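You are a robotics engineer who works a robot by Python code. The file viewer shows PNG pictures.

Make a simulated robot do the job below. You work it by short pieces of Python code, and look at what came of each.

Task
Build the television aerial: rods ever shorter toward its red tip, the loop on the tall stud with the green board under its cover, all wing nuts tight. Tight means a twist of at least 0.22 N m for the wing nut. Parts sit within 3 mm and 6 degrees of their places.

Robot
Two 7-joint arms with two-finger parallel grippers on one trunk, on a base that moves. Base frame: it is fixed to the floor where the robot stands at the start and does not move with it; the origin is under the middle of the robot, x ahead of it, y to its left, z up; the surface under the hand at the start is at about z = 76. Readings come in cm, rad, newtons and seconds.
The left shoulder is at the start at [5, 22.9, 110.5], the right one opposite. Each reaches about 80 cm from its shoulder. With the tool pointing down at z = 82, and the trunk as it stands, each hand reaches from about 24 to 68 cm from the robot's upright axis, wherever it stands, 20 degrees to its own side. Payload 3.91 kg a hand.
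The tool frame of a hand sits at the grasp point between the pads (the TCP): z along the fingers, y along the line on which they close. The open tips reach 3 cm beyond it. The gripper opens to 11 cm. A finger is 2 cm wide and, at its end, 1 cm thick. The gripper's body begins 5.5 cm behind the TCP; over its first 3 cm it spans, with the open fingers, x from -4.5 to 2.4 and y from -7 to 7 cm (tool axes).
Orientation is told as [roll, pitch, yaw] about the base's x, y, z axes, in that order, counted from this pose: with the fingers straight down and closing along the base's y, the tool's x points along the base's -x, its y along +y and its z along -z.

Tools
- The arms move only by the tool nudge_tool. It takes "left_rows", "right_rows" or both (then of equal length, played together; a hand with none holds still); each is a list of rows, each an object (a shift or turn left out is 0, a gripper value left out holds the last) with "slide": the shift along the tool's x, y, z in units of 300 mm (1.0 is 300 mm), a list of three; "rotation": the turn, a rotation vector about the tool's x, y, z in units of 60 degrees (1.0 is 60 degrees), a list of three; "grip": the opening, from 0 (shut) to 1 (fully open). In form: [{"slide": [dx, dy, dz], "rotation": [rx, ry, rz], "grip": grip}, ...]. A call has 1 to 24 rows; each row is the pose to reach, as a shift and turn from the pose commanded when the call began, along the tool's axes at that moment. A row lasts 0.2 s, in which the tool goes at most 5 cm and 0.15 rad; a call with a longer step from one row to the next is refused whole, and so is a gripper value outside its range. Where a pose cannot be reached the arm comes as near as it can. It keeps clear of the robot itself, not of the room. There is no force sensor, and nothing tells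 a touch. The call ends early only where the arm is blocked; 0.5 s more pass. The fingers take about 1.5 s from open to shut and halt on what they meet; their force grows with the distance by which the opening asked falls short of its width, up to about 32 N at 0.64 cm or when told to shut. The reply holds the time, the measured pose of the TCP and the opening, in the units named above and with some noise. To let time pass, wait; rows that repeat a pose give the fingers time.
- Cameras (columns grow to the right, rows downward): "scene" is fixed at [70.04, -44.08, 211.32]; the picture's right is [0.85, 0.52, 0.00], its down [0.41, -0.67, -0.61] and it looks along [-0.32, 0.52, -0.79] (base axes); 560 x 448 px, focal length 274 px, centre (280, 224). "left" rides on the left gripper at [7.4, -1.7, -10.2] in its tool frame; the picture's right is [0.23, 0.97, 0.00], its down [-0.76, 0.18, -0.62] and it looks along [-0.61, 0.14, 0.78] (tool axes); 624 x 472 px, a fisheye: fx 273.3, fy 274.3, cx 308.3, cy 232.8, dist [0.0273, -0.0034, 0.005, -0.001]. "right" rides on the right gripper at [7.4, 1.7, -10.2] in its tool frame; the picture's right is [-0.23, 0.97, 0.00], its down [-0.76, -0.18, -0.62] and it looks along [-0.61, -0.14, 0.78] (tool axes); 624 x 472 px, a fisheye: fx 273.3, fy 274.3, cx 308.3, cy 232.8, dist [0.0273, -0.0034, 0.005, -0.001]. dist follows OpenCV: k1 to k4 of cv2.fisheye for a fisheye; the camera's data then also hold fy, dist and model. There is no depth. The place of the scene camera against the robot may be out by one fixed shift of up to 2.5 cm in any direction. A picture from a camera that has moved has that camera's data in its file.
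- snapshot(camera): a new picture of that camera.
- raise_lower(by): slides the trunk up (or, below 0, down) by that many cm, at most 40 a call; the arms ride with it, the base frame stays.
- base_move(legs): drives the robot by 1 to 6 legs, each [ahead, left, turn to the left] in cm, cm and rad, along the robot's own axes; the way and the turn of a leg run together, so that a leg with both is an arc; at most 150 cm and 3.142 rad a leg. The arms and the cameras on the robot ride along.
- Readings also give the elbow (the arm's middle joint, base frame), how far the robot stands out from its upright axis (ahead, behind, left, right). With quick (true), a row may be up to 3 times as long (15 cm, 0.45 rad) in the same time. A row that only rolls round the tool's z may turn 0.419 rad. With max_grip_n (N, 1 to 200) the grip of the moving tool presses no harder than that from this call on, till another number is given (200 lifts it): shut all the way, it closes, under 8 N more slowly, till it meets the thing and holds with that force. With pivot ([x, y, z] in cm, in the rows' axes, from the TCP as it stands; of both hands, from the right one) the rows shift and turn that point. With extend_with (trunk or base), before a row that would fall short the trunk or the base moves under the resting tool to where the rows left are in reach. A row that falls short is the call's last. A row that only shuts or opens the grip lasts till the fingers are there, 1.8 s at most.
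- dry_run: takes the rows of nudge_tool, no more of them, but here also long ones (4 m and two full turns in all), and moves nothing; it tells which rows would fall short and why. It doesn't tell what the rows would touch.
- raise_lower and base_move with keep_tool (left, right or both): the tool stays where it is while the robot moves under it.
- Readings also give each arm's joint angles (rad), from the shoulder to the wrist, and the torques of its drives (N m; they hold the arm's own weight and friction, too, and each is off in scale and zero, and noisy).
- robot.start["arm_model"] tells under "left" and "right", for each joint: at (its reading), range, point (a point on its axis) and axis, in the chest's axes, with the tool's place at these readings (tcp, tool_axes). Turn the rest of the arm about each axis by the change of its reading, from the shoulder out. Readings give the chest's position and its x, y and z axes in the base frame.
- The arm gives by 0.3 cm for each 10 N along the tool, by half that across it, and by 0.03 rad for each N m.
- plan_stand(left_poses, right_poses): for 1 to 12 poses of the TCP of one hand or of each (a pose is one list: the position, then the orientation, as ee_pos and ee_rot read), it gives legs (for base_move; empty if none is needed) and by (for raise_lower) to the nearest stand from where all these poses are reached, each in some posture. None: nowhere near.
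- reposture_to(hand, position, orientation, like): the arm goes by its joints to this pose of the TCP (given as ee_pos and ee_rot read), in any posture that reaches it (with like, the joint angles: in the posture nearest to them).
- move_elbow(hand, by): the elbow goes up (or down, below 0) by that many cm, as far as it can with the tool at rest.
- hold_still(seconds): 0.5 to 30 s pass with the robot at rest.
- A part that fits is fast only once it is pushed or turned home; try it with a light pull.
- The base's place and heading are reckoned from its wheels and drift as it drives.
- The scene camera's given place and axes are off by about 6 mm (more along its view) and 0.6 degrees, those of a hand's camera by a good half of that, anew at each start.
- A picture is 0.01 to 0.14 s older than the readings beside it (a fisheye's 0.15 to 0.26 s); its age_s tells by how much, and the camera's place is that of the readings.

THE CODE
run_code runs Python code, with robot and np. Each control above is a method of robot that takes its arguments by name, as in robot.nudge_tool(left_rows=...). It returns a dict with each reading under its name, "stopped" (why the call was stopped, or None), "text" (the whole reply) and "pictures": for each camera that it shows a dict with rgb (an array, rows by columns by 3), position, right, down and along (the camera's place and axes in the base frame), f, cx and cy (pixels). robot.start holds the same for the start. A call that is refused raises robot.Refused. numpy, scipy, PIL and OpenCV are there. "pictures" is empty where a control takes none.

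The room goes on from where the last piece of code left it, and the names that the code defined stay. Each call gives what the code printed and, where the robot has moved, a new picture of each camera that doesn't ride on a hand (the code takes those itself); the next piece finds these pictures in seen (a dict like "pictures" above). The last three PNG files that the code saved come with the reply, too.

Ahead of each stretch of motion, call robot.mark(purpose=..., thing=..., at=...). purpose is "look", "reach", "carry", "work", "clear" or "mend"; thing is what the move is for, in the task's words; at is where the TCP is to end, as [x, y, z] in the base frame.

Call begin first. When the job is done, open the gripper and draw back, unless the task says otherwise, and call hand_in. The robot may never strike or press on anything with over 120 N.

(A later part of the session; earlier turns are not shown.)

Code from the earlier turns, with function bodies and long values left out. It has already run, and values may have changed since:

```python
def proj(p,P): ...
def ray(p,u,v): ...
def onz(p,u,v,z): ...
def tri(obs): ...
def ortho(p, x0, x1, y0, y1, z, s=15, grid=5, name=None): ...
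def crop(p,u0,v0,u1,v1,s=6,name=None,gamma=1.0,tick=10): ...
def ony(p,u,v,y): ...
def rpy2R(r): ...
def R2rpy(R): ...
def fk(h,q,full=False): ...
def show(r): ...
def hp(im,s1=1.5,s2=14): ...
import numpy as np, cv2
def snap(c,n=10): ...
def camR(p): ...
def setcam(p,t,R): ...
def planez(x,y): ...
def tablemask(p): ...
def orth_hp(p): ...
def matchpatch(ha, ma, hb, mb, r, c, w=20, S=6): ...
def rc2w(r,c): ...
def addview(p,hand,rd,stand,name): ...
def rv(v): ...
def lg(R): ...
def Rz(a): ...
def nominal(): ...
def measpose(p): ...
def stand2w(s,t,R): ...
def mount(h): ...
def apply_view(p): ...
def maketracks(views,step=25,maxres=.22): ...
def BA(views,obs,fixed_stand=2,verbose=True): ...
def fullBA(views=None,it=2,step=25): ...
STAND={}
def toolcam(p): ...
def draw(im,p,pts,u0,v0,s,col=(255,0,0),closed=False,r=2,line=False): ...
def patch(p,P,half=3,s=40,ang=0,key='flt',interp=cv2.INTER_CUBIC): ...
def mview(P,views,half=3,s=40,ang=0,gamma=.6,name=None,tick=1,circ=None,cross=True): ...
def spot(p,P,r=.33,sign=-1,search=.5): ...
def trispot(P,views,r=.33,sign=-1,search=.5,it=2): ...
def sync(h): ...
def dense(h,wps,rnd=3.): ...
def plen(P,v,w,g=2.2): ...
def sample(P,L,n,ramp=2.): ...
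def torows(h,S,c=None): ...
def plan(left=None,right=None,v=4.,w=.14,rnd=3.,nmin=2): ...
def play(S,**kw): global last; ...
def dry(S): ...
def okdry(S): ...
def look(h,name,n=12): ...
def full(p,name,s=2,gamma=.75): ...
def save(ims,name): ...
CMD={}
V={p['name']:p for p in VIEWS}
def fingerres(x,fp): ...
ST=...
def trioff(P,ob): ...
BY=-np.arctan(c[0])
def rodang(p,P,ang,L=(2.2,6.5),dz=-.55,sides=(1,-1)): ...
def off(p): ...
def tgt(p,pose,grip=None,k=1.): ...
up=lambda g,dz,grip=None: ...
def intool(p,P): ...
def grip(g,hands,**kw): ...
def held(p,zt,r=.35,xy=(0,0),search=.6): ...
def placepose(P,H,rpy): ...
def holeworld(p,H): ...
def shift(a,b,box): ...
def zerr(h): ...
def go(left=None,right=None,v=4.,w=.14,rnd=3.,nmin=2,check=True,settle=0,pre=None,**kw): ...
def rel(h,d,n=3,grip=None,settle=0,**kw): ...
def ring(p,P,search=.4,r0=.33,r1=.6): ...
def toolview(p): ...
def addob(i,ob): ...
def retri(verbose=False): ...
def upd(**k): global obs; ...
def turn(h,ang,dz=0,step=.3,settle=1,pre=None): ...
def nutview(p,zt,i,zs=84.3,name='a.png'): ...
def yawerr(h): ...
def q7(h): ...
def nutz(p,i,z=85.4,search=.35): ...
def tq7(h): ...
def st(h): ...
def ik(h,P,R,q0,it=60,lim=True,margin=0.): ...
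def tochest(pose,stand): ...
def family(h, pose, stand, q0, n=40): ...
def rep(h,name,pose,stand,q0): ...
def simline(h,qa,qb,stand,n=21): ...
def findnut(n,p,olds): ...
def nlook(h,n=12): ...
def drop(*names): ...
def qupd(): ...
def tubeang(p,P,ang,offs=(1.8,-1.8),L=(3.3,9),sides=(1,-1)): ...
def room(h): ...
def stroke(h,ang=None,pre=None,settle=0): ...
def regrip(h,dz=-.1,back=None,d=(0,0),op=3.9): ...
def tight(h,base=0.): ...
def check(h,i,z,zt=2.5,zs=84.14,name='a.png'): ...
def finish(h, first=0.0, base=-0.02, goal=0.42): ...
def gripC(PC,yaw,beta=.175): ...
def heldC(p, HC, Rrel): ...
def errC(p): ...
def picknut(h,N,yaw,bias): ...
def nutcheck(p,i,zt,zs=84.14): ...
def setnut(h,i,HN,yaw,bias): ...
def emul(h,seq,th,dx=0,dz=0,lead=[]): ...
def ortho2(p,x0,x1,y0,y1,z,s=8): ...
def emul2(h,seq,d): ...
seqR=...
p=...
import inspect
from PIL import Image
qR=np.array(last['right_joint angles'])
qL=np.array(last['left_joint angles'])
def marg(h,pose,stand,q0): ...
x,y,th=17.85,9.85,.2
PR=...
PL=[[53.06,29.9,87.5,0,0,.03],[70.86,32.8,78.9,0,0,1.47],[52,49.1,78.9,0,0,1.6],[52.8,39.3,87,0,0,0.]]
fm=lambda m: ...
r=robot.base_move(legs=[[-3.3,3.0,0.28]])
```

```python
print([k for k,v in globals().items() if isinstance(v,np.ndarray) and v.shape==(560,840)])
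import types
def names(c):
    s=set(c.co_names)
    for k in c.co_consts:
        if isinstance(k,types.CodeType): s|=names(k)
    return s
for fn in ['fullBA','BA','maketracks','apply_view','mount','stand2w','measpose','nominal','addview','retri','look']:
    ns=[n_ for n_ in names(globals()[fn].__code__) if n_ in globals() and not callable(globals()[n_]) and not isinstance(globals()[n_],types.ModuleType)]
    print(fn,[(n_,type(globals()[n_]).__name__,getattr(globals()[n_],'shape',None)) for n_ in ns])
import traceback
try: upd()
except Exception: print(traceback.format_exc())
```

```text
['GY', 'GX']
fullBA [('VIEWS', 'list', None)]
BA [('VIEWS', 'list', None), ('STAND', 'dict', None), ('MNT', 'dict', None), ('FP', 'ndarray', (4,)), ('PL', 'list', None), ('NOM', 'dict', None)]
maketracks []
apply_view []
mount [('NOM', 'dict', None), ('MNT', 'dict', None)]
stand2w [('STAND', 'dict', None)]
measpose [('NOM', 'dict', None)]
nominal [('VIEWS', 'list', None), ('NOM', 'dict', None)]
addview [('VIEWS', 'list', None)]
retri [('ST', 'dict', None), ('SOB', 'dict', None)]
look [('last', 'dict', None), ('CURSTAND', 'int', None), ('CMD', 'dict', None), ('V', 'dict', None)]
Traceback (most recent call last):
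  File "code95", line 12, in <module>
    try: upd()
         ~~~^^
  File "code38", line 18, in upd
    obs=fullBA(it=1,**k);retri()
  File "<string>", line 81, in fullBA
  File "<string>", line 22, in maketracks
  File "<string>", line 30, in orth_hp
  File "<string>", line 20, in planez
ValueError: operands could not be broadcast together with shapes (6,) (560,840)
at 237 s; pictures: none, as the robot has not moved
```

```python
import dis
dis.dis(planez)
ins=list(dis.get_instructions(BA))
for i,I in enumerate(ins):
    if I.argval=='PL': print([ (J.opname,J.argval) for J in ins[max(0,i-6):i+8]]);print()
def walk(c):
    for k in c.co_consts:
        if isinstance(k,types.CodeType):
            ins=list(dis.get_instructions(k))
            for i,I in enumerate(ins):
                if I.argval=='PL': print(k.co_name,[ (J.opname,J.argval) for J in ins[max(0,i-6):i+8]])
            walk(k)
walk(BA.__code__)
used={}
for k,v in list(globals().items()):
    if isinstance(v,types.FunctionType) and v.__globals__ is globals():
        for n_ in names(v.__code__):
            if n_ in globals() and not callable(globals()[n_]) and not isinstance(globals()[n_],types.ModuleType): used.setdefault(n_,[]).append(k)
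print(used)
```

```text
20           RESUME                   0
              LOAD_GLOBAL              0 (PL)
              LOAD_CONST               1 (0)
              BINARY_SUBSCR
              LOAD_GLOBAL              0 (PL)
              LOAD_CONST               2 (1)
              BINARY_SUBSCR
              LOAD_FAST                0 (x)
              LOAD_CONST               3 (60)
              BINARY_OP               10 (-)
              BINARY_OP                5 (*)
              BINARY_OP                0 (+)
              LOAD_GLOBAL              0 (PL)
              LOAD_CONST               4 (2)
              BINARY_SUBSCR
              LOAD_FAST                1 (y)
              LOAD_CONST               5 (20)
              BINARY_OP               10 (-)
              BINARY_OP                5 (*)
              BINARY_OP                0 (+)
              RETURN_VALUE
[('LOAD_GLOBAL', 'MNT'), ('LOAD_CONST', 'left'), ('BINARY_SUBSCR', None), ('LOAD_GLOBAL', 'MNT'), ('LOAD_CONST', 'right'), ('BINARY_SUBSCR', None), ('LOAD_GLOBAL', 'PL'), ('BUILD_LIST', 3), ('LOAD_DEREF', 'st'), ('GET_ITER', None), ('LOAD_FAST_AND_CLEAR', 's'), ('SWAP', 2), ('BUILD_LIST', 0), ('SWAP', 2)]

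[('LOAD_CONST', 'right'), ('STORE_SUBSCR', None), ('LOAD_FAST', 'x'), ('LOAD_CONST', 12), ('LOAD_CONST', 15), ('BINARY_SLICE', None), ('LOAD_GLOBAL', 'PL'), ('LOAD_CONST', None), ('LOAD_CONST', None), ('STORE_SLICE', None), ('LOAD_FAST', 'x'), ('LOAD_CONST', -4), ('LOAD_CONST', None), ('BINARY_SLICE', None)]

[('LOAD_ATTR', 'round'), ('LOAD_CONST', 2), ('CALL', 1), ('LOAD_CONST', 'plane'), ('LOAD_GLOBAL', 'np'), ('LOAD_ATTR', 'round'), ('LOAD_GLOBAL', 'PL'), ('LOAD_CONST', 4), ('CALL', 2), ('LOAD_ATTR', 'tolist'), ('CALL', 0), ('LOAD_CONST', 'sd'), ('LOAD_FAST', 'sd'), ('LOAD_CONST', 12)]

{'robot': ['snap', 'play', 'dry', 'okdry', 'emul', 'emul2'], 'R0T': ['rpy2R', 'R2rpy'], 'AM': ['fk', 'ik', 'family', 'marg'], 'PL': ['planez', 'BA'], 'GX': ['orth_hp'], 'GY': ['orth_hp'], 'MY1': ['rc2w'], 'MX1': ['rc2w'], 'MS': ['rc2w'], 'VIEWS': ['addview', 'nominal', 'BA', 'fullBA', 'drop', 'check', 'picknut', 'setnut'], 'NOM': ['nominal', 'measpose', 'mount', 'BA', 'fingerres'], 'STAND': ['stand2w', 'BA'], 'MNT': ['mount', 'BA'], 'FP': ['BA'], 'last': ['sync', 'play', 'st', 'look', 'zerr', 'yawerr', 'q7', 'tq7', 'finish', 'f'], 'CMD': ['sync', 'dense', 'torows', 'play', 'st', 'look', 'grip', 'rel', 'zerr', 'turn', 'yawerr', 'regrip', 'picknut', 'f'], 'CURSTAND': ['look'], 'V': ['look'], 'R2': ['fingerres'], 'FO': ['fingerres'], 'ST': ['addob', 'retri', 'nutview', 'nutz', 'check', 'errC', 'nutcheck', 'setnut'], 'SOB': ['addob', 'retri'], 'obs': ['upd'], 'BY': ['nutview', 'nutcheck'], 'SG': ['regrip', 'room', 'tight'], 'PT': ['findnut'], 'cnt': ['nlook'], 'HC': ['errC'], 'RrelC': ['errC']}
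at 237 s; pictures: none, as the robot has not moved
```

```python
PL=np.array([76.,0.,0.])
upd();upd();print(STAND,off(p),p['T'],PL,ST)
print(emul2('right',seqR,[0,0]))
Image.fromarray(p['rgb']).resize((1248,944),Image.LANCZOS).save('a.png')
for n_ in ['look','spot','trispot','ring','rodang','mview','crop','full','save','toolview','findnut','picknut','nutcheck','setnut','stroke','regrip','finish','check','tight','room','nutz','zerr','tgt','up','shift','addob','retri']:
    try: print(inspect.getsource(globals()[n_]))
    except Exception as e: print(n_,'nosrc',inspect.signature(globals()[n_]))
```

```text
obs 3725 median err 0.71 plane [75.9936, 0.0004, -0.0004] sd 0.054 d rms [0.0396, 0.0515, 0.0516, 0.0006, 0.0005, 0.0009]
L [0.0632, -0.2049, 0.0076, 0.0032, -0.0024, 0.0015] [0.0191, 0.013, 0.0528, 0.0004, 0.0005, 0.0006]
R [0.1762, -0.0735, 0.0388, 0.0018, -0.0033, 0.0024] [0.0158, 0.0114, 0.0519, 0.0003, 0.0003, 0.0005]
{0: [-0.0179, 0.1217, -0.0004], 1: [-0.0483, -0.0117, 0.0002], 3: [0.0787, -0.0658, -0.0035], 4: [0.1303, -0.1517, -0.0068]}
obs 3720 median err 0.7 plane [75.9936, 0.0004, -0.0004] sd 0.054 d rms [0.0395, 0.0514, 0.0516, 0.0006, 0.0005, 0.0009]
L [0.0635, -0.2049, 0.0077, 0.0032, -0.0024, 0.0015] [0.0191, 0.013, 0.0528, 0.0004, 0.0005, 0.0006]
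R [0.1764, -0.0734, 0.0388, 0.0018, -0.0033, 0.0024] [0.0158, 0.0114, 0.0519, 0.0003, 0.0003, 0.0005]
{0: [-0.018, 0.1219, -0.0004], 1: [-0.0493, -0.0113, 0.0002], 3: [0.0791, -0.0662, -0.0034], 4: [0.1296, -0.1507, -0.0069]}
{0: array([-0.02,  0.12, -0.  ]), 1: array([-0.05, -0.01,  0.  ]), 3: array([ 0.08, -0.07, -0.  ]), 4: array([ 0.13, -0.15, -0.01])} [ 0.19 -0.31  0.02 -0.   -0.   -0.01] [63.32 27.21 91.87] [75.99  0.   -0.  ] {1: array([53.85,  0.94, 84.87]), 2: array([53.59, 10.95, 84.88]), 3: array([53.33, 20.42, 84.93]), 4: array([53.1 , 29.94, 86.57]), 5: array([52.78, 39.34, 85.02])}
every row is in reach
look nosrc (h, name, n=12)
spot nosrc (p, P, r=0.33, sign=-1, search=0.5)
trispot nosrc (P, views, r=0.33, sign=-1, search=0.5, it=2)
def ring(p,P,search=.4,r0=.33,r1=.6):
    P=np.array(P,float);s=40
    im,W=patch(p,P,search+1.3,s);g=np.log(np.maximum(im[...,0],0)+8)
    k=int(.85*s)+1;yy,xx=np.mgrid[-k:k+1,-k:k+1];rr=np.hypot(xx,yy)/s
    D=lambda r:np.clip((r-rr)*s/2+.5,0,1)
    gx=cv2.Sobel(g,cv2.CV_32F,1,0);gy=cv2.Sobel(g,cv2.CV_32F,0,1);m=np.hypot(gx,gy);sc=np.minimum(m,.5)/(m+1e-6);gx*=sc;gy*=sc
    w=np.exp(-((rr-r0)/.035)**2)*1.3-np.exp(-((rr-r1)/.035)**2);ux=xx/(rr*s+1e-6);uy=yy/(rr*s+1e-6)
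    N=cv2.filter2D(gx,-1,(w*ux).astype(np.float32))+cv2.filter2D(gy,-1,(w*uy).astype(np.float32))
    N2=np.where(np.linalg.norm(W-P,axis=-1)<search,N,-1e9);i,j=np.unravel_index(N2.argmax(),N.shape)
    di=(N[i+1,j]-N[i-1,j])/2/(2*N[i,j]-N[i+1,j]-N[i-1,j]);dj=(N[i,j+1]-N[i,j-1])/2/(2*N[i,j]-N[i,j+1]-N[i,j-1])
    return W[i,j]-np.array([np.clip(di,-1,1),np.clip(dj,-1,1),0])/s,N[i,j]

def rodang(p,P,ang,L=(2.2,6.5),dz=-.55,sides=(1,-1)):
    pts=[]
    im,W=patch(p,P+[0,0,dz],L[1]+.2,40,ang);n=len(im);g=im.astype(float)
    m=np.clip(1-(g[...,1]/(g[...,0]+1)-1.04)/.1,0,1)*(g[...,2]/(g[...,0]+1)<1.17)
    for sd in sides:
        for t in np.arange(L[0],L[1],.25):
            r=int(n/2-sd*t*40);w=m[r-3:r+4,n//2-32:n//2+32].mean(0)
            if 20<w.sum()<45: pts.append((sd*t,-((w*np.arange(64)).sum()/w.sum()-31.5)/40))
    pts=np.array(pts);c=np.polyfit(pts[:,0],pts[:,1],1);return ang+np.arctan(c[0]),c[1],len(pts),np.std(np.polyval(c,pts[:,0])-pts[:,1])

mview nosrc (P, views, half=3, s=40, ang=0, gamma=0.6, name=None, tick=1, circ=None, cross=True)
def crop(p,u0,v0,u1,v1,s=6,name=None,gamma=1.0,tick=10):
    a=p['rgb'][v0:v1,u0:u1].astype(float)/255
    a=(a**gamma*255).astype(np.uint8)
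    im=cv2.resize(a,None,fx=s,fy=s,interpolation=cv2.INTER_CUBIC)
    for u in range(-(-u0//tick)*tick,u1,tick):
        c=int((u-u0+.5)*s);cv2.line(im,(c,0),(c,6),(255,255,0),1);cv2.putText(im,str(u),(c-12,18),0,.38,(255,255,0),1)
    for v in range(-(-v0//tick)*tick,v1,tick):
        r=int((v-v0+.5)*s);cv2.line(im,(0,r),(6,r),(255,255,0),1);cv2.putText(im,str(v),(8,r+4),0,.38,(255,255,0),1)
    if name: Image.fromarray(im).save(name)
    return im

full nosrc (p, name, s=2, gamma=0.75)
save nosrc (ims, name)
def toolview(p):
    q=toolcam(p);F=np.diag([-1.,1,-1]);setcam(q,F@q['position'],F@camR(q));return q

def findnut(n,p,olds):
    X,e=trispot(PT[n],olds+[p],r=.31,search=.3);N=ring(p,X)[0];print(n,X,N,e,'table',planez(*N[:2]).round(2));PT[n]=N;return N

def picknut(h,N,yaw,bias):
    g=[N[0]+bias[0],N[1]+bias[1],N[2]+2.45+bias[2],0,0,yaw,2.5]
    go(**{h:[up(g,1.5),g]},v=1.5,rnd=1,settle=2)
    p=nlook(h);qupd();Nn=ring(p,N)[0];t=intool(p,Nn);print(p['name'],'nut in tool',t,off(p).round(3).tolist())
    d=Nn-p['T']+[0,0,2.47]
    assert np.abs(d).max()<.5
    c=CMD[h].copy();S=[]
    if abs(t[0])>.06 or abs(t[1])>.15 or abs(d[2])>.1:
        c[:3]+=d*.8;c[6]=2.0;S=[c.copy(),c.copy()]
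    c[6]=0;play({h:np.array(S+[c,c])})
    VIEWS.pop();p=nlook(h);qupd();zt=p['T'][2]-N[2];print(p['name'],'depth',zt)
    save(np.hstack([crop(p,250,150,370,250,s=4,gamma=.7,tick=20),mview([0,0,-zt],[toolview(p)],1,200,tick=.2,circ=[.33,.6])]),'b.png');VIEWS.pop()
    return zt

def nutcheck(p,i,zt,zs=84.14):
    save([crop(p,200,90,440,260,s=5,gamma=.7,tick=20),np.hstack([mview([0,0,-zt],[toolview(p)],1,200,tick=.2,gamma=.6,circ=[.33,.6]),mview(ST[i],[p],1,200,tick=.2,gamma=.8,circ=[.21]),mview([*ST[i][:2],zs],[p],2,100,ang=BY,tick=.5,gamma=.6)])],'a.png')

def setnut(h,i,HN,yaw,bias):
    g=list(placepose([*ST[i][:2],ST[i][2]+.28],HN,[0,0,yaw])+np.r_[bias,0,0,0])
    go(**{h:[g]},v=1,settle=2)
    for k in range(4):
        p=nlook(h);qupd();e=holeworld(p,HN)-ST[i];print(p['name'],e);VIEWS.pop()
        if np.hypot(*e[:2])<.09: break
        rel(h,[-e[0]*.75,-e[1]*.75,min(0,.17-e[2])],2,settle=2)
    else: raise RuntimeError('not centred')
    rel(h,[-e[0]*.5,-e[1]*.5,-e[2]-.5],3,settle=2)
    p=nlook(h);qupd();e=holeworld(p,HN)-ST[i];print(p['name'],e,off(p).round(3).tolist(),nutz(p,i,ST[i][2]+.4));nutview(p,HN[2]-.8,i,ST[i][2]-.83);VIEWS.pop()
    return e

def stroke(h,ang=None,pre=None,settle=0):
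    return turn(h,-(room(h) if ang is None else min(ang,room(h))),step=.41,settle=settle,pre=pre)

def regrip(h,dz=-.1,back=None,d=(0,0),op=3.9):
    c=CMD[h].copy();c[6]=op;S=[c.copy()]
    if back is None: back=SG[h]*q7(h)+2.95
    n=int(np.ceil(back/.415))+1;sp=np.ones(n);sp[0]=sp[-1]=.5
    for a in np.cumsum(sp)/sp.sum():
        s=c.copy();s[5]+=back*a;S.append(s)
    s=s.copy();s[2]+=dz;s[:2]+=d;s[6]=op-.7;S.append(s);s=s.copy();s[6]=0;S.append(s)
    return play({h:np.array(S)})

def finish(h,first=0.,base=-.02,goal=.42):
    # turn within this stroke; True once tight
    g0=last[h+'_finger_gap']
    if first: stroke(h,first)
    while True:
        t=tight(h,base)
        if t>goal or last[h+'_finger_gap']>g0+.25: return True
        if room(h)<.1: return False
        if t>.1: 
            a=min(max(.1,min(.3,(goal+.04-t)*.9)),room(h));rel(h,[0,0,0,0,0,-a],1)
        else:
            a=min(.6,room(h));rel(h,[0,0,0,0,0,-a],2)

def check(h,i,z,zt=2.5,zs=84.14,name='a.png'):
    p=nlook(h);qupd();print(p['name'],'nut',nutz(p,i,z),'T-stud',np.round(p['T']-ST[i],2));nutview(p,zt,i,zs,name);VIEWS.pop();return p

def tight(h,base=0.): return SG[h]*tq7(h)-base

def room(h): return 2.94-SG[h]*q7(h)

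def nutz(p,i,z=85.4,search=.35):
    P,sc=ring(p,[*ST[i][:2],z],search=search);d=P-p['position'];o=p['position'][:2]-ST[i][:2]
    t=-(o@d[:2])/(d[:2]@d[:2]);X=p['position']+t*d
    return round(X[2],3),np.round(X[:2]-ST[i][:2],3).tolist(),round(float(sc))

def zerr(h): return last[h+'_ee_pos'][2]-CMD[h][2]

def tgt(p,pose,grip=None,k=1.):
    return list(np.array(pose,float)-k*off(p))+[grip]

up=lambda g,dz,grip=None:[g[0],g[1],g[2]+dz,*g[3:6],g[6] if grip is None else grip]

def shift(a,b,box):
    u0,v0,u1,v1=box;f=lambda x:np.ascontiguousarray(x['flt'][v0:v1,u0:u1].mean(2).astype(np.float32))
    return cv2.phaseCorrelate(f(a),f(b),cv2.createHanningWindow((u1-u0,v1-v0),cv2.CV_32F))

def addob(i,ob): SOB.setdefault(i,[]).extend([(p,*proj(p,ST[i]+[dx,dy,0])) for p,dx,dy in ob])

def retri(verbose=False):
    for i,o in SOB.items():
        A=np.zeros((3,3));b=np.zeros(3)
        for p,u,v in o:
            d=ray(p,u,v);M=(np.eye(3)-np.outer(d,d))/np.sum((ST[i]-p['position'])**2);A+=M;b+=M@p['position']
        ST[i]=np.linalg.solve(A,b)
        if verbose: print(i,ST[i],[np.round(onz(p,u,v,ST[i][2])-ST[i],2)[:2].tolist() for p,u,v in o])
at 237 s; pictures: scene, a.png
```

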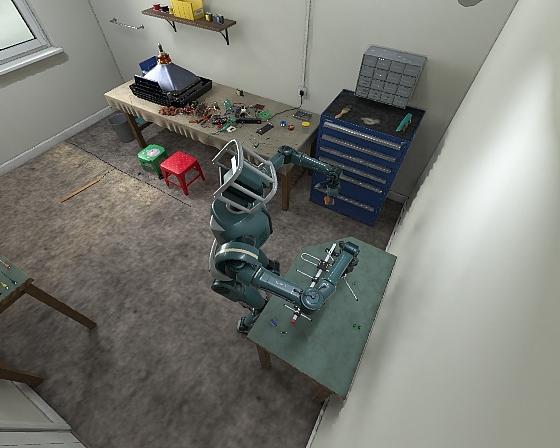

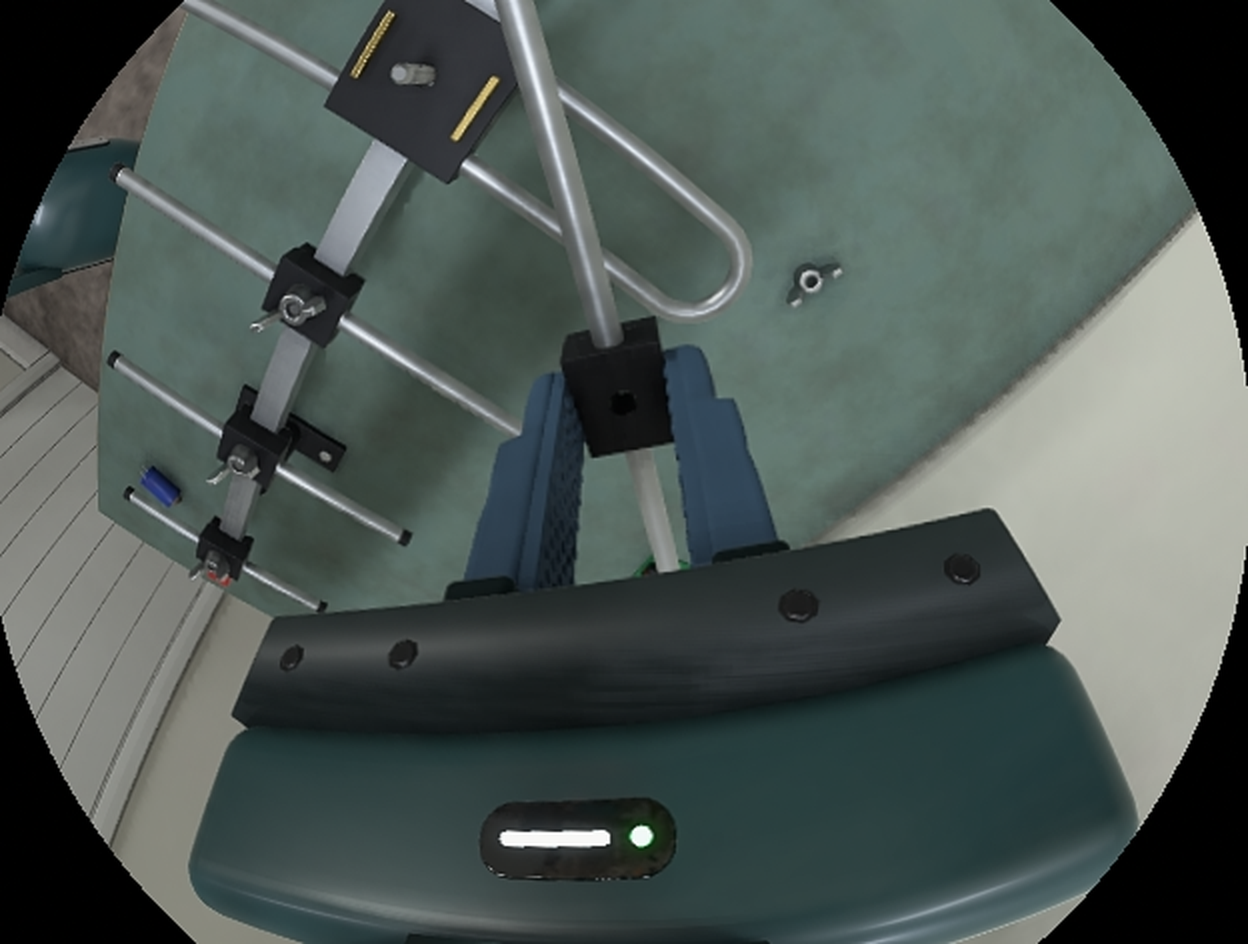

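```python
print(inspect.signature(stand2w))
HA0=held(p,2.21)[0];print('hole',HA0)
go(right=[[54.6,36.6,91.2,0,0,-.06,0]],v=3.2,settle=2)
st('right')
p=nlook('right');qupd();print(p['name'],off(p),p['T'])
H,q2=held(p,2.21);print('hole',H)
olds=[V[k] for k in V if k in('L14','L13','L12')]
save([crop(p,150,40,470,280,s=4,gamma=.7,tick=20),mview(ST[5],[p]+olds,1,150,tick=.2,gamma=.8,circ=[.21])],'a.png')
mview([0,0,-2.21],[q2],2,120,tick=.2,gamma=.5,circ=[.35],name='b.png');print([o['name'] for o in olds])
```

```text
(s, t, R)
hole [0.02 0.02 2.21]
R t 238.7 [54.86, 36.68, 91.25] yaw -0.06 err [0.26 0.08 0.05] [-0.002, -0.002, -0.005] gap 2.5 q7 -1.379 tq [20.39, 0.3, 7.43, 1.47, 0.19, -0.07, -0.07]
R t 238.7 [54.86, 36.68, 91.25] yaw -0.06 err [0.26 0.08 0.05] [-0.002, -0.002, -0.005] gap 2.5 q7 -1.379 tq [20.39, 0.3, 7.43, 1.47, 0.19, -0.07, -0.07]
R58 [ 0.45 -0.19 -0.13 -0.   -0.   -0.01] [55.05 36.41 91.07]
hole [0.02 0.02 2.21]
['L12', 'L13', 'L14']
at 239 s; pictures: scene, a.png, b.png
```

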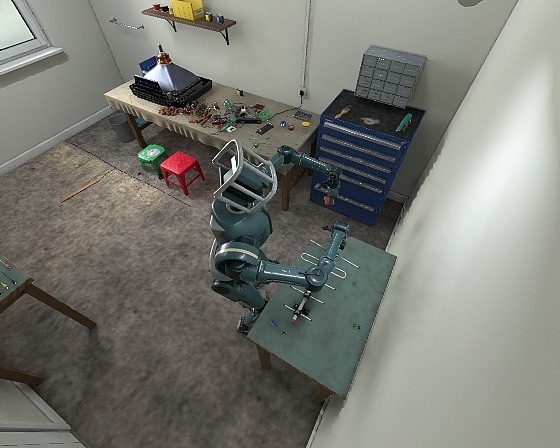

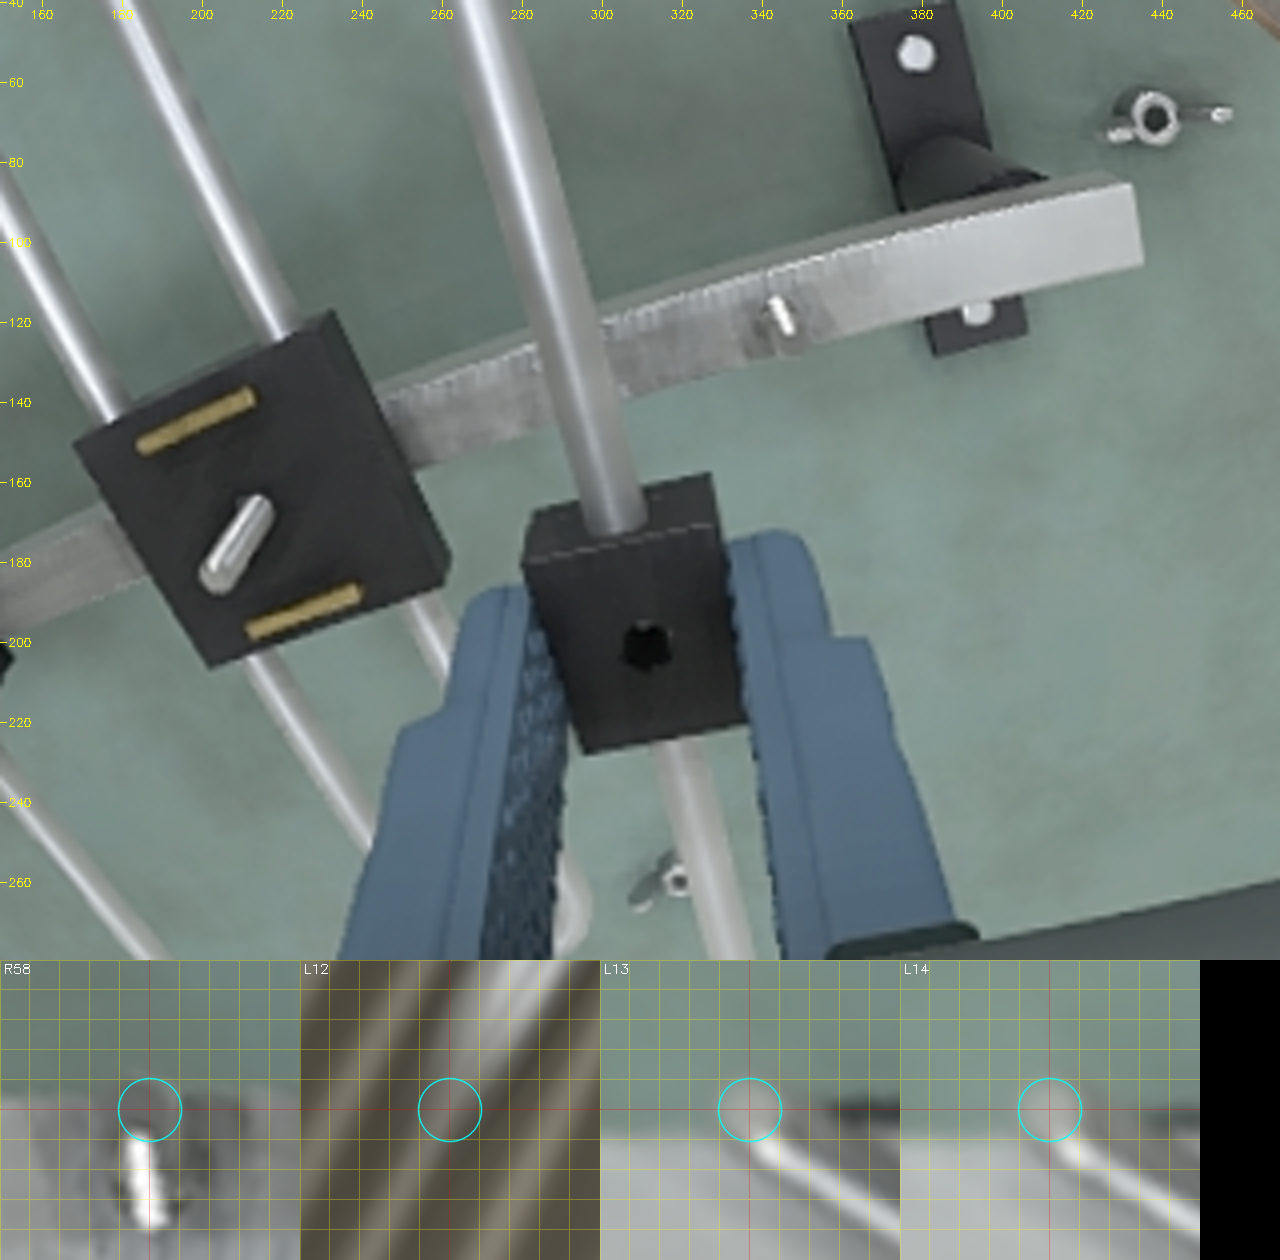

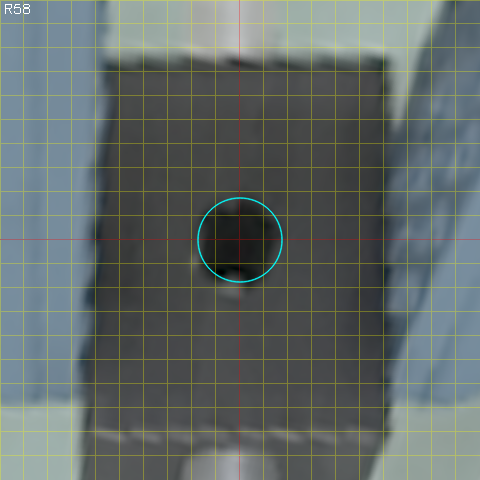

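```python
def stretch(P,p,half=1,s=200,ang=0,circ=(.3,),lo=1,hi=90,tick=.2):
    im,W=patch(p,np.array(P,float),half,s,ang);g=im.astype(float)
    a,b=np.percentile(g,lo),np.percentile(g,hi);g=np.clip((g-a)/(b-a),0,1);g=np.ascontiguousarray((g*255).astype(np.uint8));n=len(g)
    for c in circ: cv2.circle(g,(n//2,n//2),int(c*s),(0,255,255),1)
    for t in np.arange(-half,half,tick):
        k=int(round(n/2+t*s));cv2.line(g,(k,0),(k,8),(255,255,0),1);cv2.line(g,(0,k),(8,k),(255,255,0),1)
    cv2.drawMarker(g,(n//2,n//2),(255,0,0),0,10)
    return g
S5=np.array([52.85,39.37,84.93])
save([np.hstack([stretch(S5,p,circ=(.21,.3)),stretch([*S5[:2],83.1],p,circ=(.3,.9)),stretch(ST[4],p,circ=(.21,.3))]),np.hstack([stretch(S5,V['L14'],circ=(.21,.3)),stretch([*S5[:2],83.1],V['L14'],circ=(.3,.9)),stretch(ST[4],V['R57'],circ=(.21,.3))])],'a.png')
print(p['position'],V['L14']['position'])
```

```text
[ 47.56  38.63 101.14] [ 45.77  27.64 100.37]
at 239 s; pictures: a.png
```

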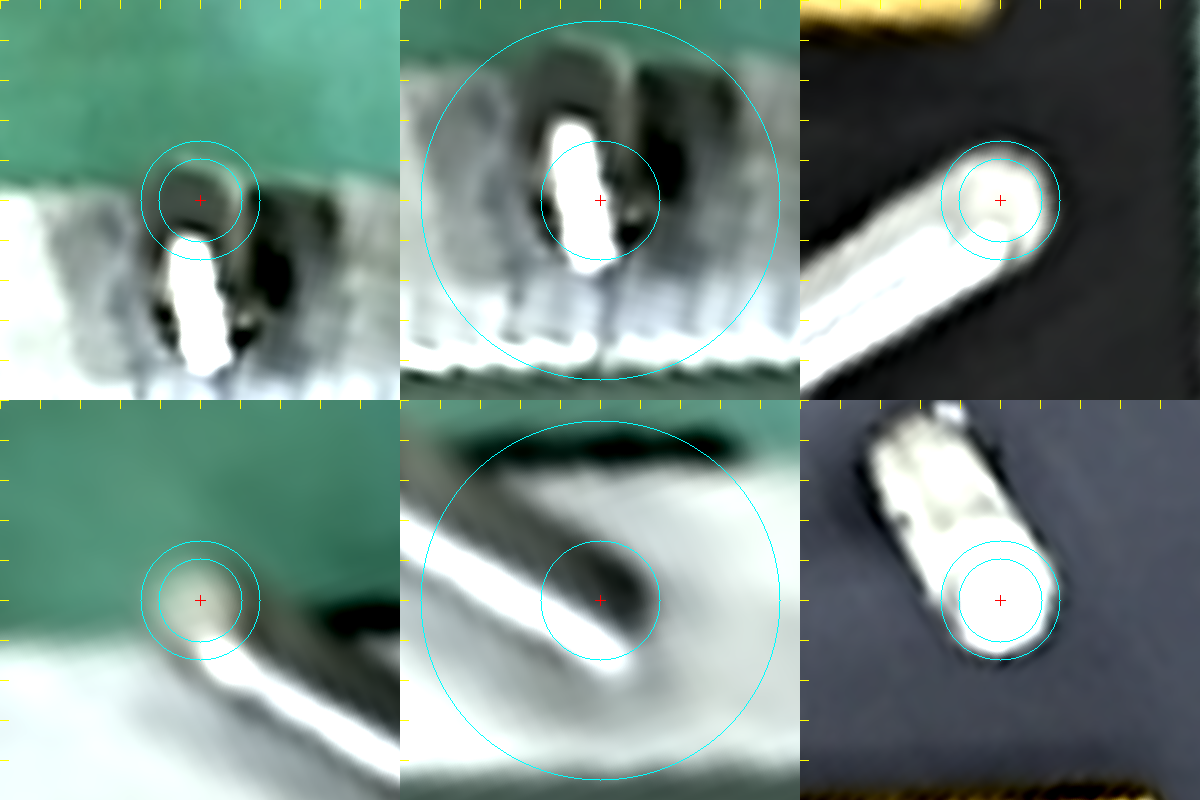

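```python
ST[5]=np.array([52.84,39.38,84.93]);HA=np.array([.02,.02,2.21])
g=list(placepose([*ST[5][:2],ST[5][2]+1.55],HA,[0,0,BY+.006])-np.r_[.25,-.22,-.08,0,0,0])+[0]
go(right=[up(g,1.2),g],v=2,rnd=1.5,settle=2)
st('right')
p=nlook('right');qupd();e=holeworld(p,HA)-ST[5];print(p['name'],e,off(p).round(3).tolist(),R2rpy(p['TR']).round(3).tolist())
save([crop(p,200,90,440,260,s=5,gamma=.6,tick=20)],'a.png')
```

```text
R t 240.0 [52.6, 39.42, 88.67] yaw 0.04 err [-0.01 -0.16 -0.1 ] [0.0, -0.002, -0.001] gap 2.5 q7 -1.464 tq [20.25, -0.18, 6.27, 1.83, 0.12, 0.04, -0.03]
R t 240.0 [52.6, 39.42, 88.67] yaw 0.04 err [-0.01 -0.16 -0.1 ] [0.0, -0.002, -0.001] gap 2.5 q7 -1.464 tq [20.25, -0.18, 6.27, 1.83, 0.12, 0.04, -0.03]
R59 [ 0.08 -0.05  1.59] [0.323, -0.281, -0.035, 0.003, -0.002, -0.007] [0.003, -0.002, 0.028]
at 240 s; pictures: scene, a.png
```

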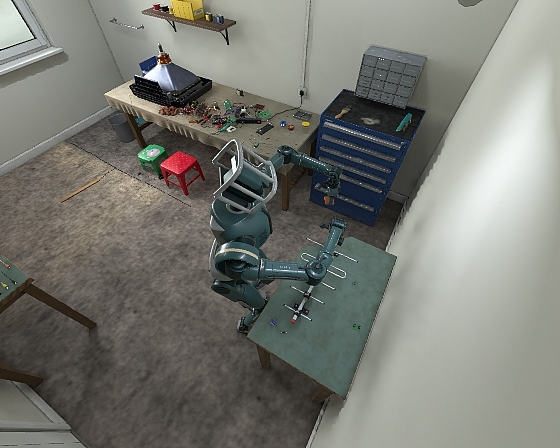

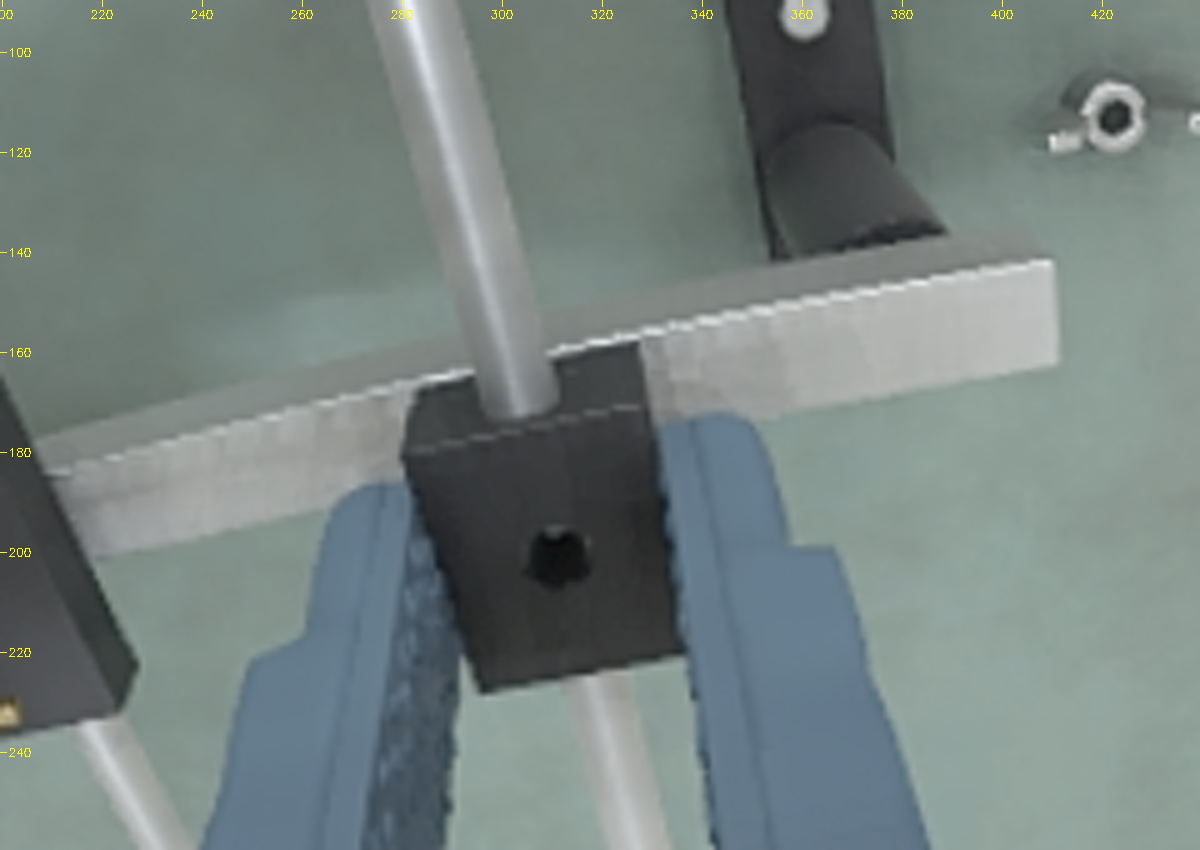

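```python
z0=zerr('right')
rel('right',[-.06,.04,-1.0],3,settle=1);dz=zerr('right')-z0;print('rise',dz)
if dz<.25:
    rel('right',[0,0,-1.45],4,settle=2);print(zerr('right')-z0)
p=nlook('right');qupd();print(p['name'],holeworld(p,HA)-[*ST[5][:2],84.14],off(p).round(3).tolist(),held(p,2.21)[0])
save([crop(p,200,90,440,260,s=5,gamma=.6,tick=20)],'a.png')
```

```text
R t 240.9 [52.58, 39.67, 87.65] yaw 0.04 err [ 0.03  0.05 -0.12] [0.0, 0.0, -0.001] gap 2.5 q7 -1.468 tq [20.32, -0.59, 6.7, 1.67, 0.08, -0.1, -0.1]
rise -0.01999999999999602
R t 242.2 [52.58, 39.68, 86.34] yaw 0.04 err [0.03 0.06 0.02] [0.002, -0.002, -0.001] gap 2.5 q7 -1.477 tq [18.33, -0.82, 5.6, 1.66, 0.13, -0.2, -0.07]
0.12000000000000455
R60 [-0.06  0.14  0.06] [0.25, -0.121, 0.089, 0.001, -0.002, -0.007] [-0.05 -0.59  2.21]
at 242 s; pictures: scene, a.png
```

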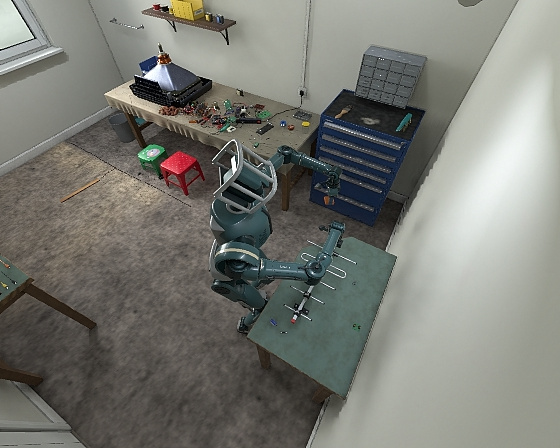

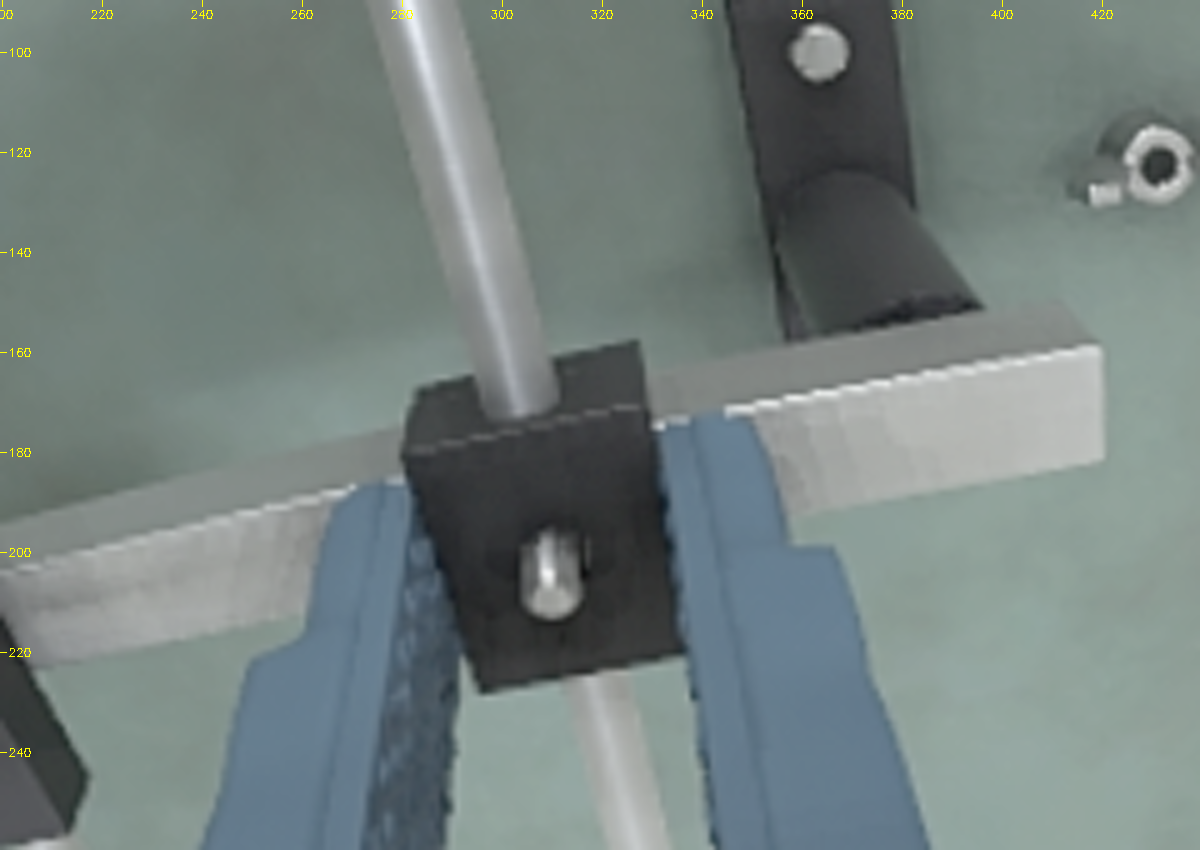

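```python
robot.mark(purpose='clear',thing='longest rod',at=[52.6,39.6,90.6])
c=CMD['right'].copy()
grip(3.9,['right'])
robot.mark(purpose='reach',thing='green board',at=[79.3,12.2,79.4])
go(right=[[c[0],c[1],91.2,0,0,c[5],3.9],[71,21,90.5,0,0,.15,3.6],[79.0,12.2,83.2,0,0,.2,3.2]],v=4,rnd=2.5,settle=2)
p=nlook('right');qupd();print(p['name'],off(p).round(3).tolist(),p['T'])
full(p,'a.png')
B0=np.array([80.5,12.15,76.16])
save([np.hstack([mview(B0,[p],2.5,120,ang=.19,tick=.5,gamma=.7,circ=[.375]),mview(B0+[0,0,.85],[p],2.5,120,ang=.19,tick=.5,gamma=.7)])],'b.png')
```

```text
R t 242.8 [52.6, 39.76, 86.35] yaw 0.04 err [0.05 0.14 0.03] [0.003, -0.002, 0.001] gap 3.9 q7 -1.477 tq [19.66, -0.97, 6.53, 1.42, 0.11, 0.01, -0.08]
R t 246.2 [79.06, 12.27, 83.07] yaw 0.2 err [ 0.06  0.07 -0.13] [0.0, -0.001, -0.004] gap 3.23 q7 -2.452 tq [21.36, 1.36, 5.92, 1.37, 0.13, 0.02, -0.04]
R61 [0.085, -0.419, -0.148, -0.001, -0.002, -0.009] [79.08 11.78 83.05]
at 246 s; pictures: scene, a.png, b.png
```

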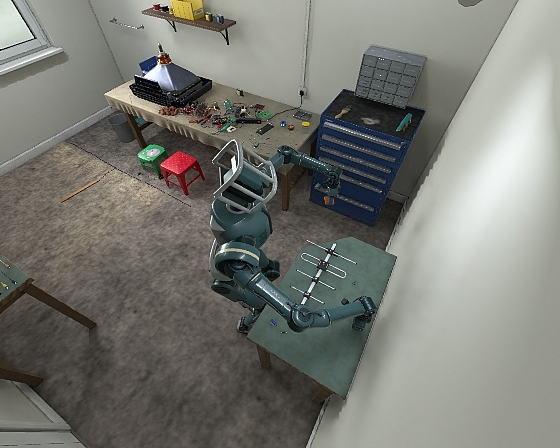

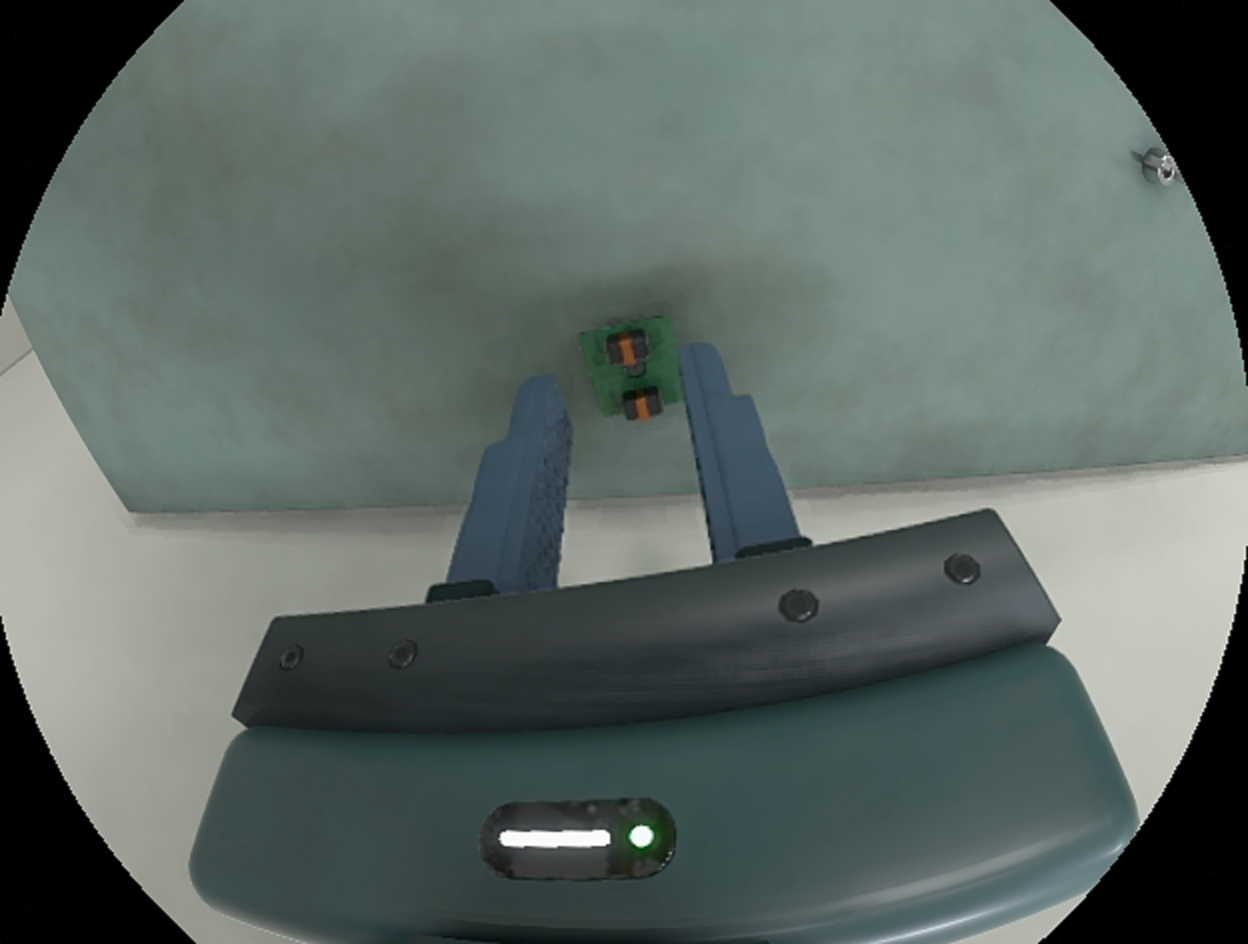

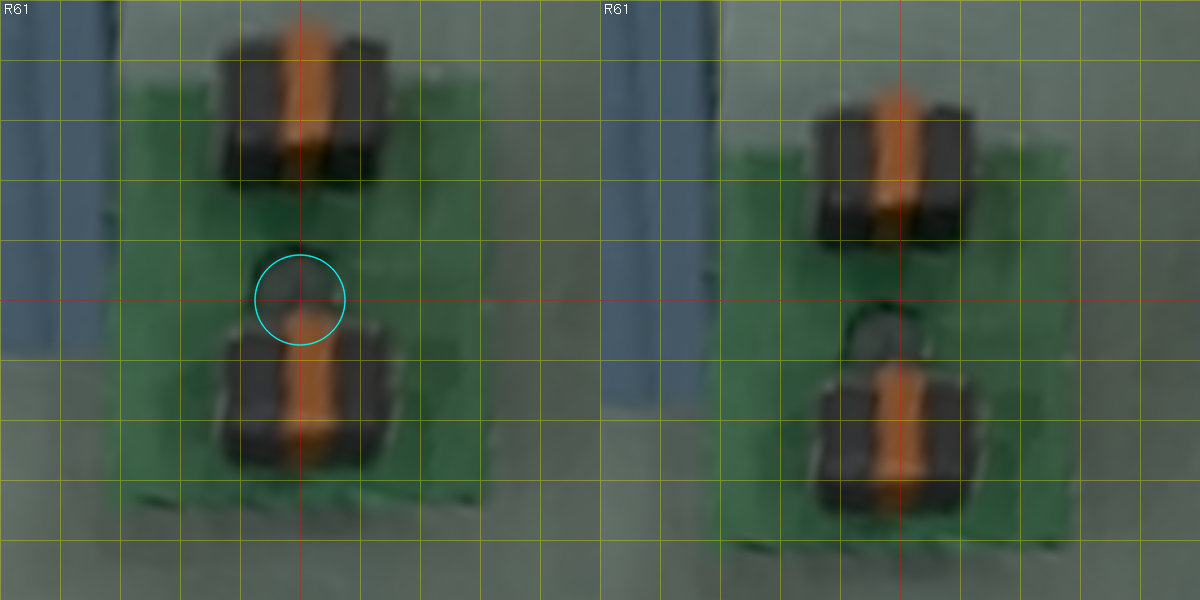

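```python
BYAW=.195;ux=np.array([np.cos(BYAW),np.sin(BYAW),0]);uy=np.array([-ux[1],ux[0],0])
B0=np.array([80.5,12.15,76.16])+.07*ux+.02*uy
G=B0-1.1*ux
g=[G[0]-.085,G[1]+.42,79.5+.12,0,0,BYAW+.009,2.6]
go(right=[up(g,1.6),g],v=1.6,rnd=1,settle=2)
p=nlook('right');qupd();print(p['name'],off(p).round(3).tolist(),p['T'],intool(p,B0))
save([crop(p,230,130,390,260,s=7,gamma=.6,tick=20),np.hstack([mview(B0,[p],2.5,110,ang=BYAW,tick=.5,gamma=.7,circ=[.375]),mview(B0+[0,0,.85],[p],2.5,110,ang=BYAW,tick=.5,gamma=.7)])],'b.png')
```

```text
R t 247.7 [79.44, 12.47, 79.74] yaw 0.2 err [0.04 0.08 0.12] [0.001, -0.003, -0.006] gap 2.56 q7 -2.506 tq [21.34, 2.14, 5.37, 1.19, 0.12, -0.08, -0.04]
R62 [0.101, -0.446, -0.006, -0.001, -0.003, -0.012] [79.5  11.94 79.61] [-1.08  0.03  3.46]
at 248 s; pictures: scene, b.png
```

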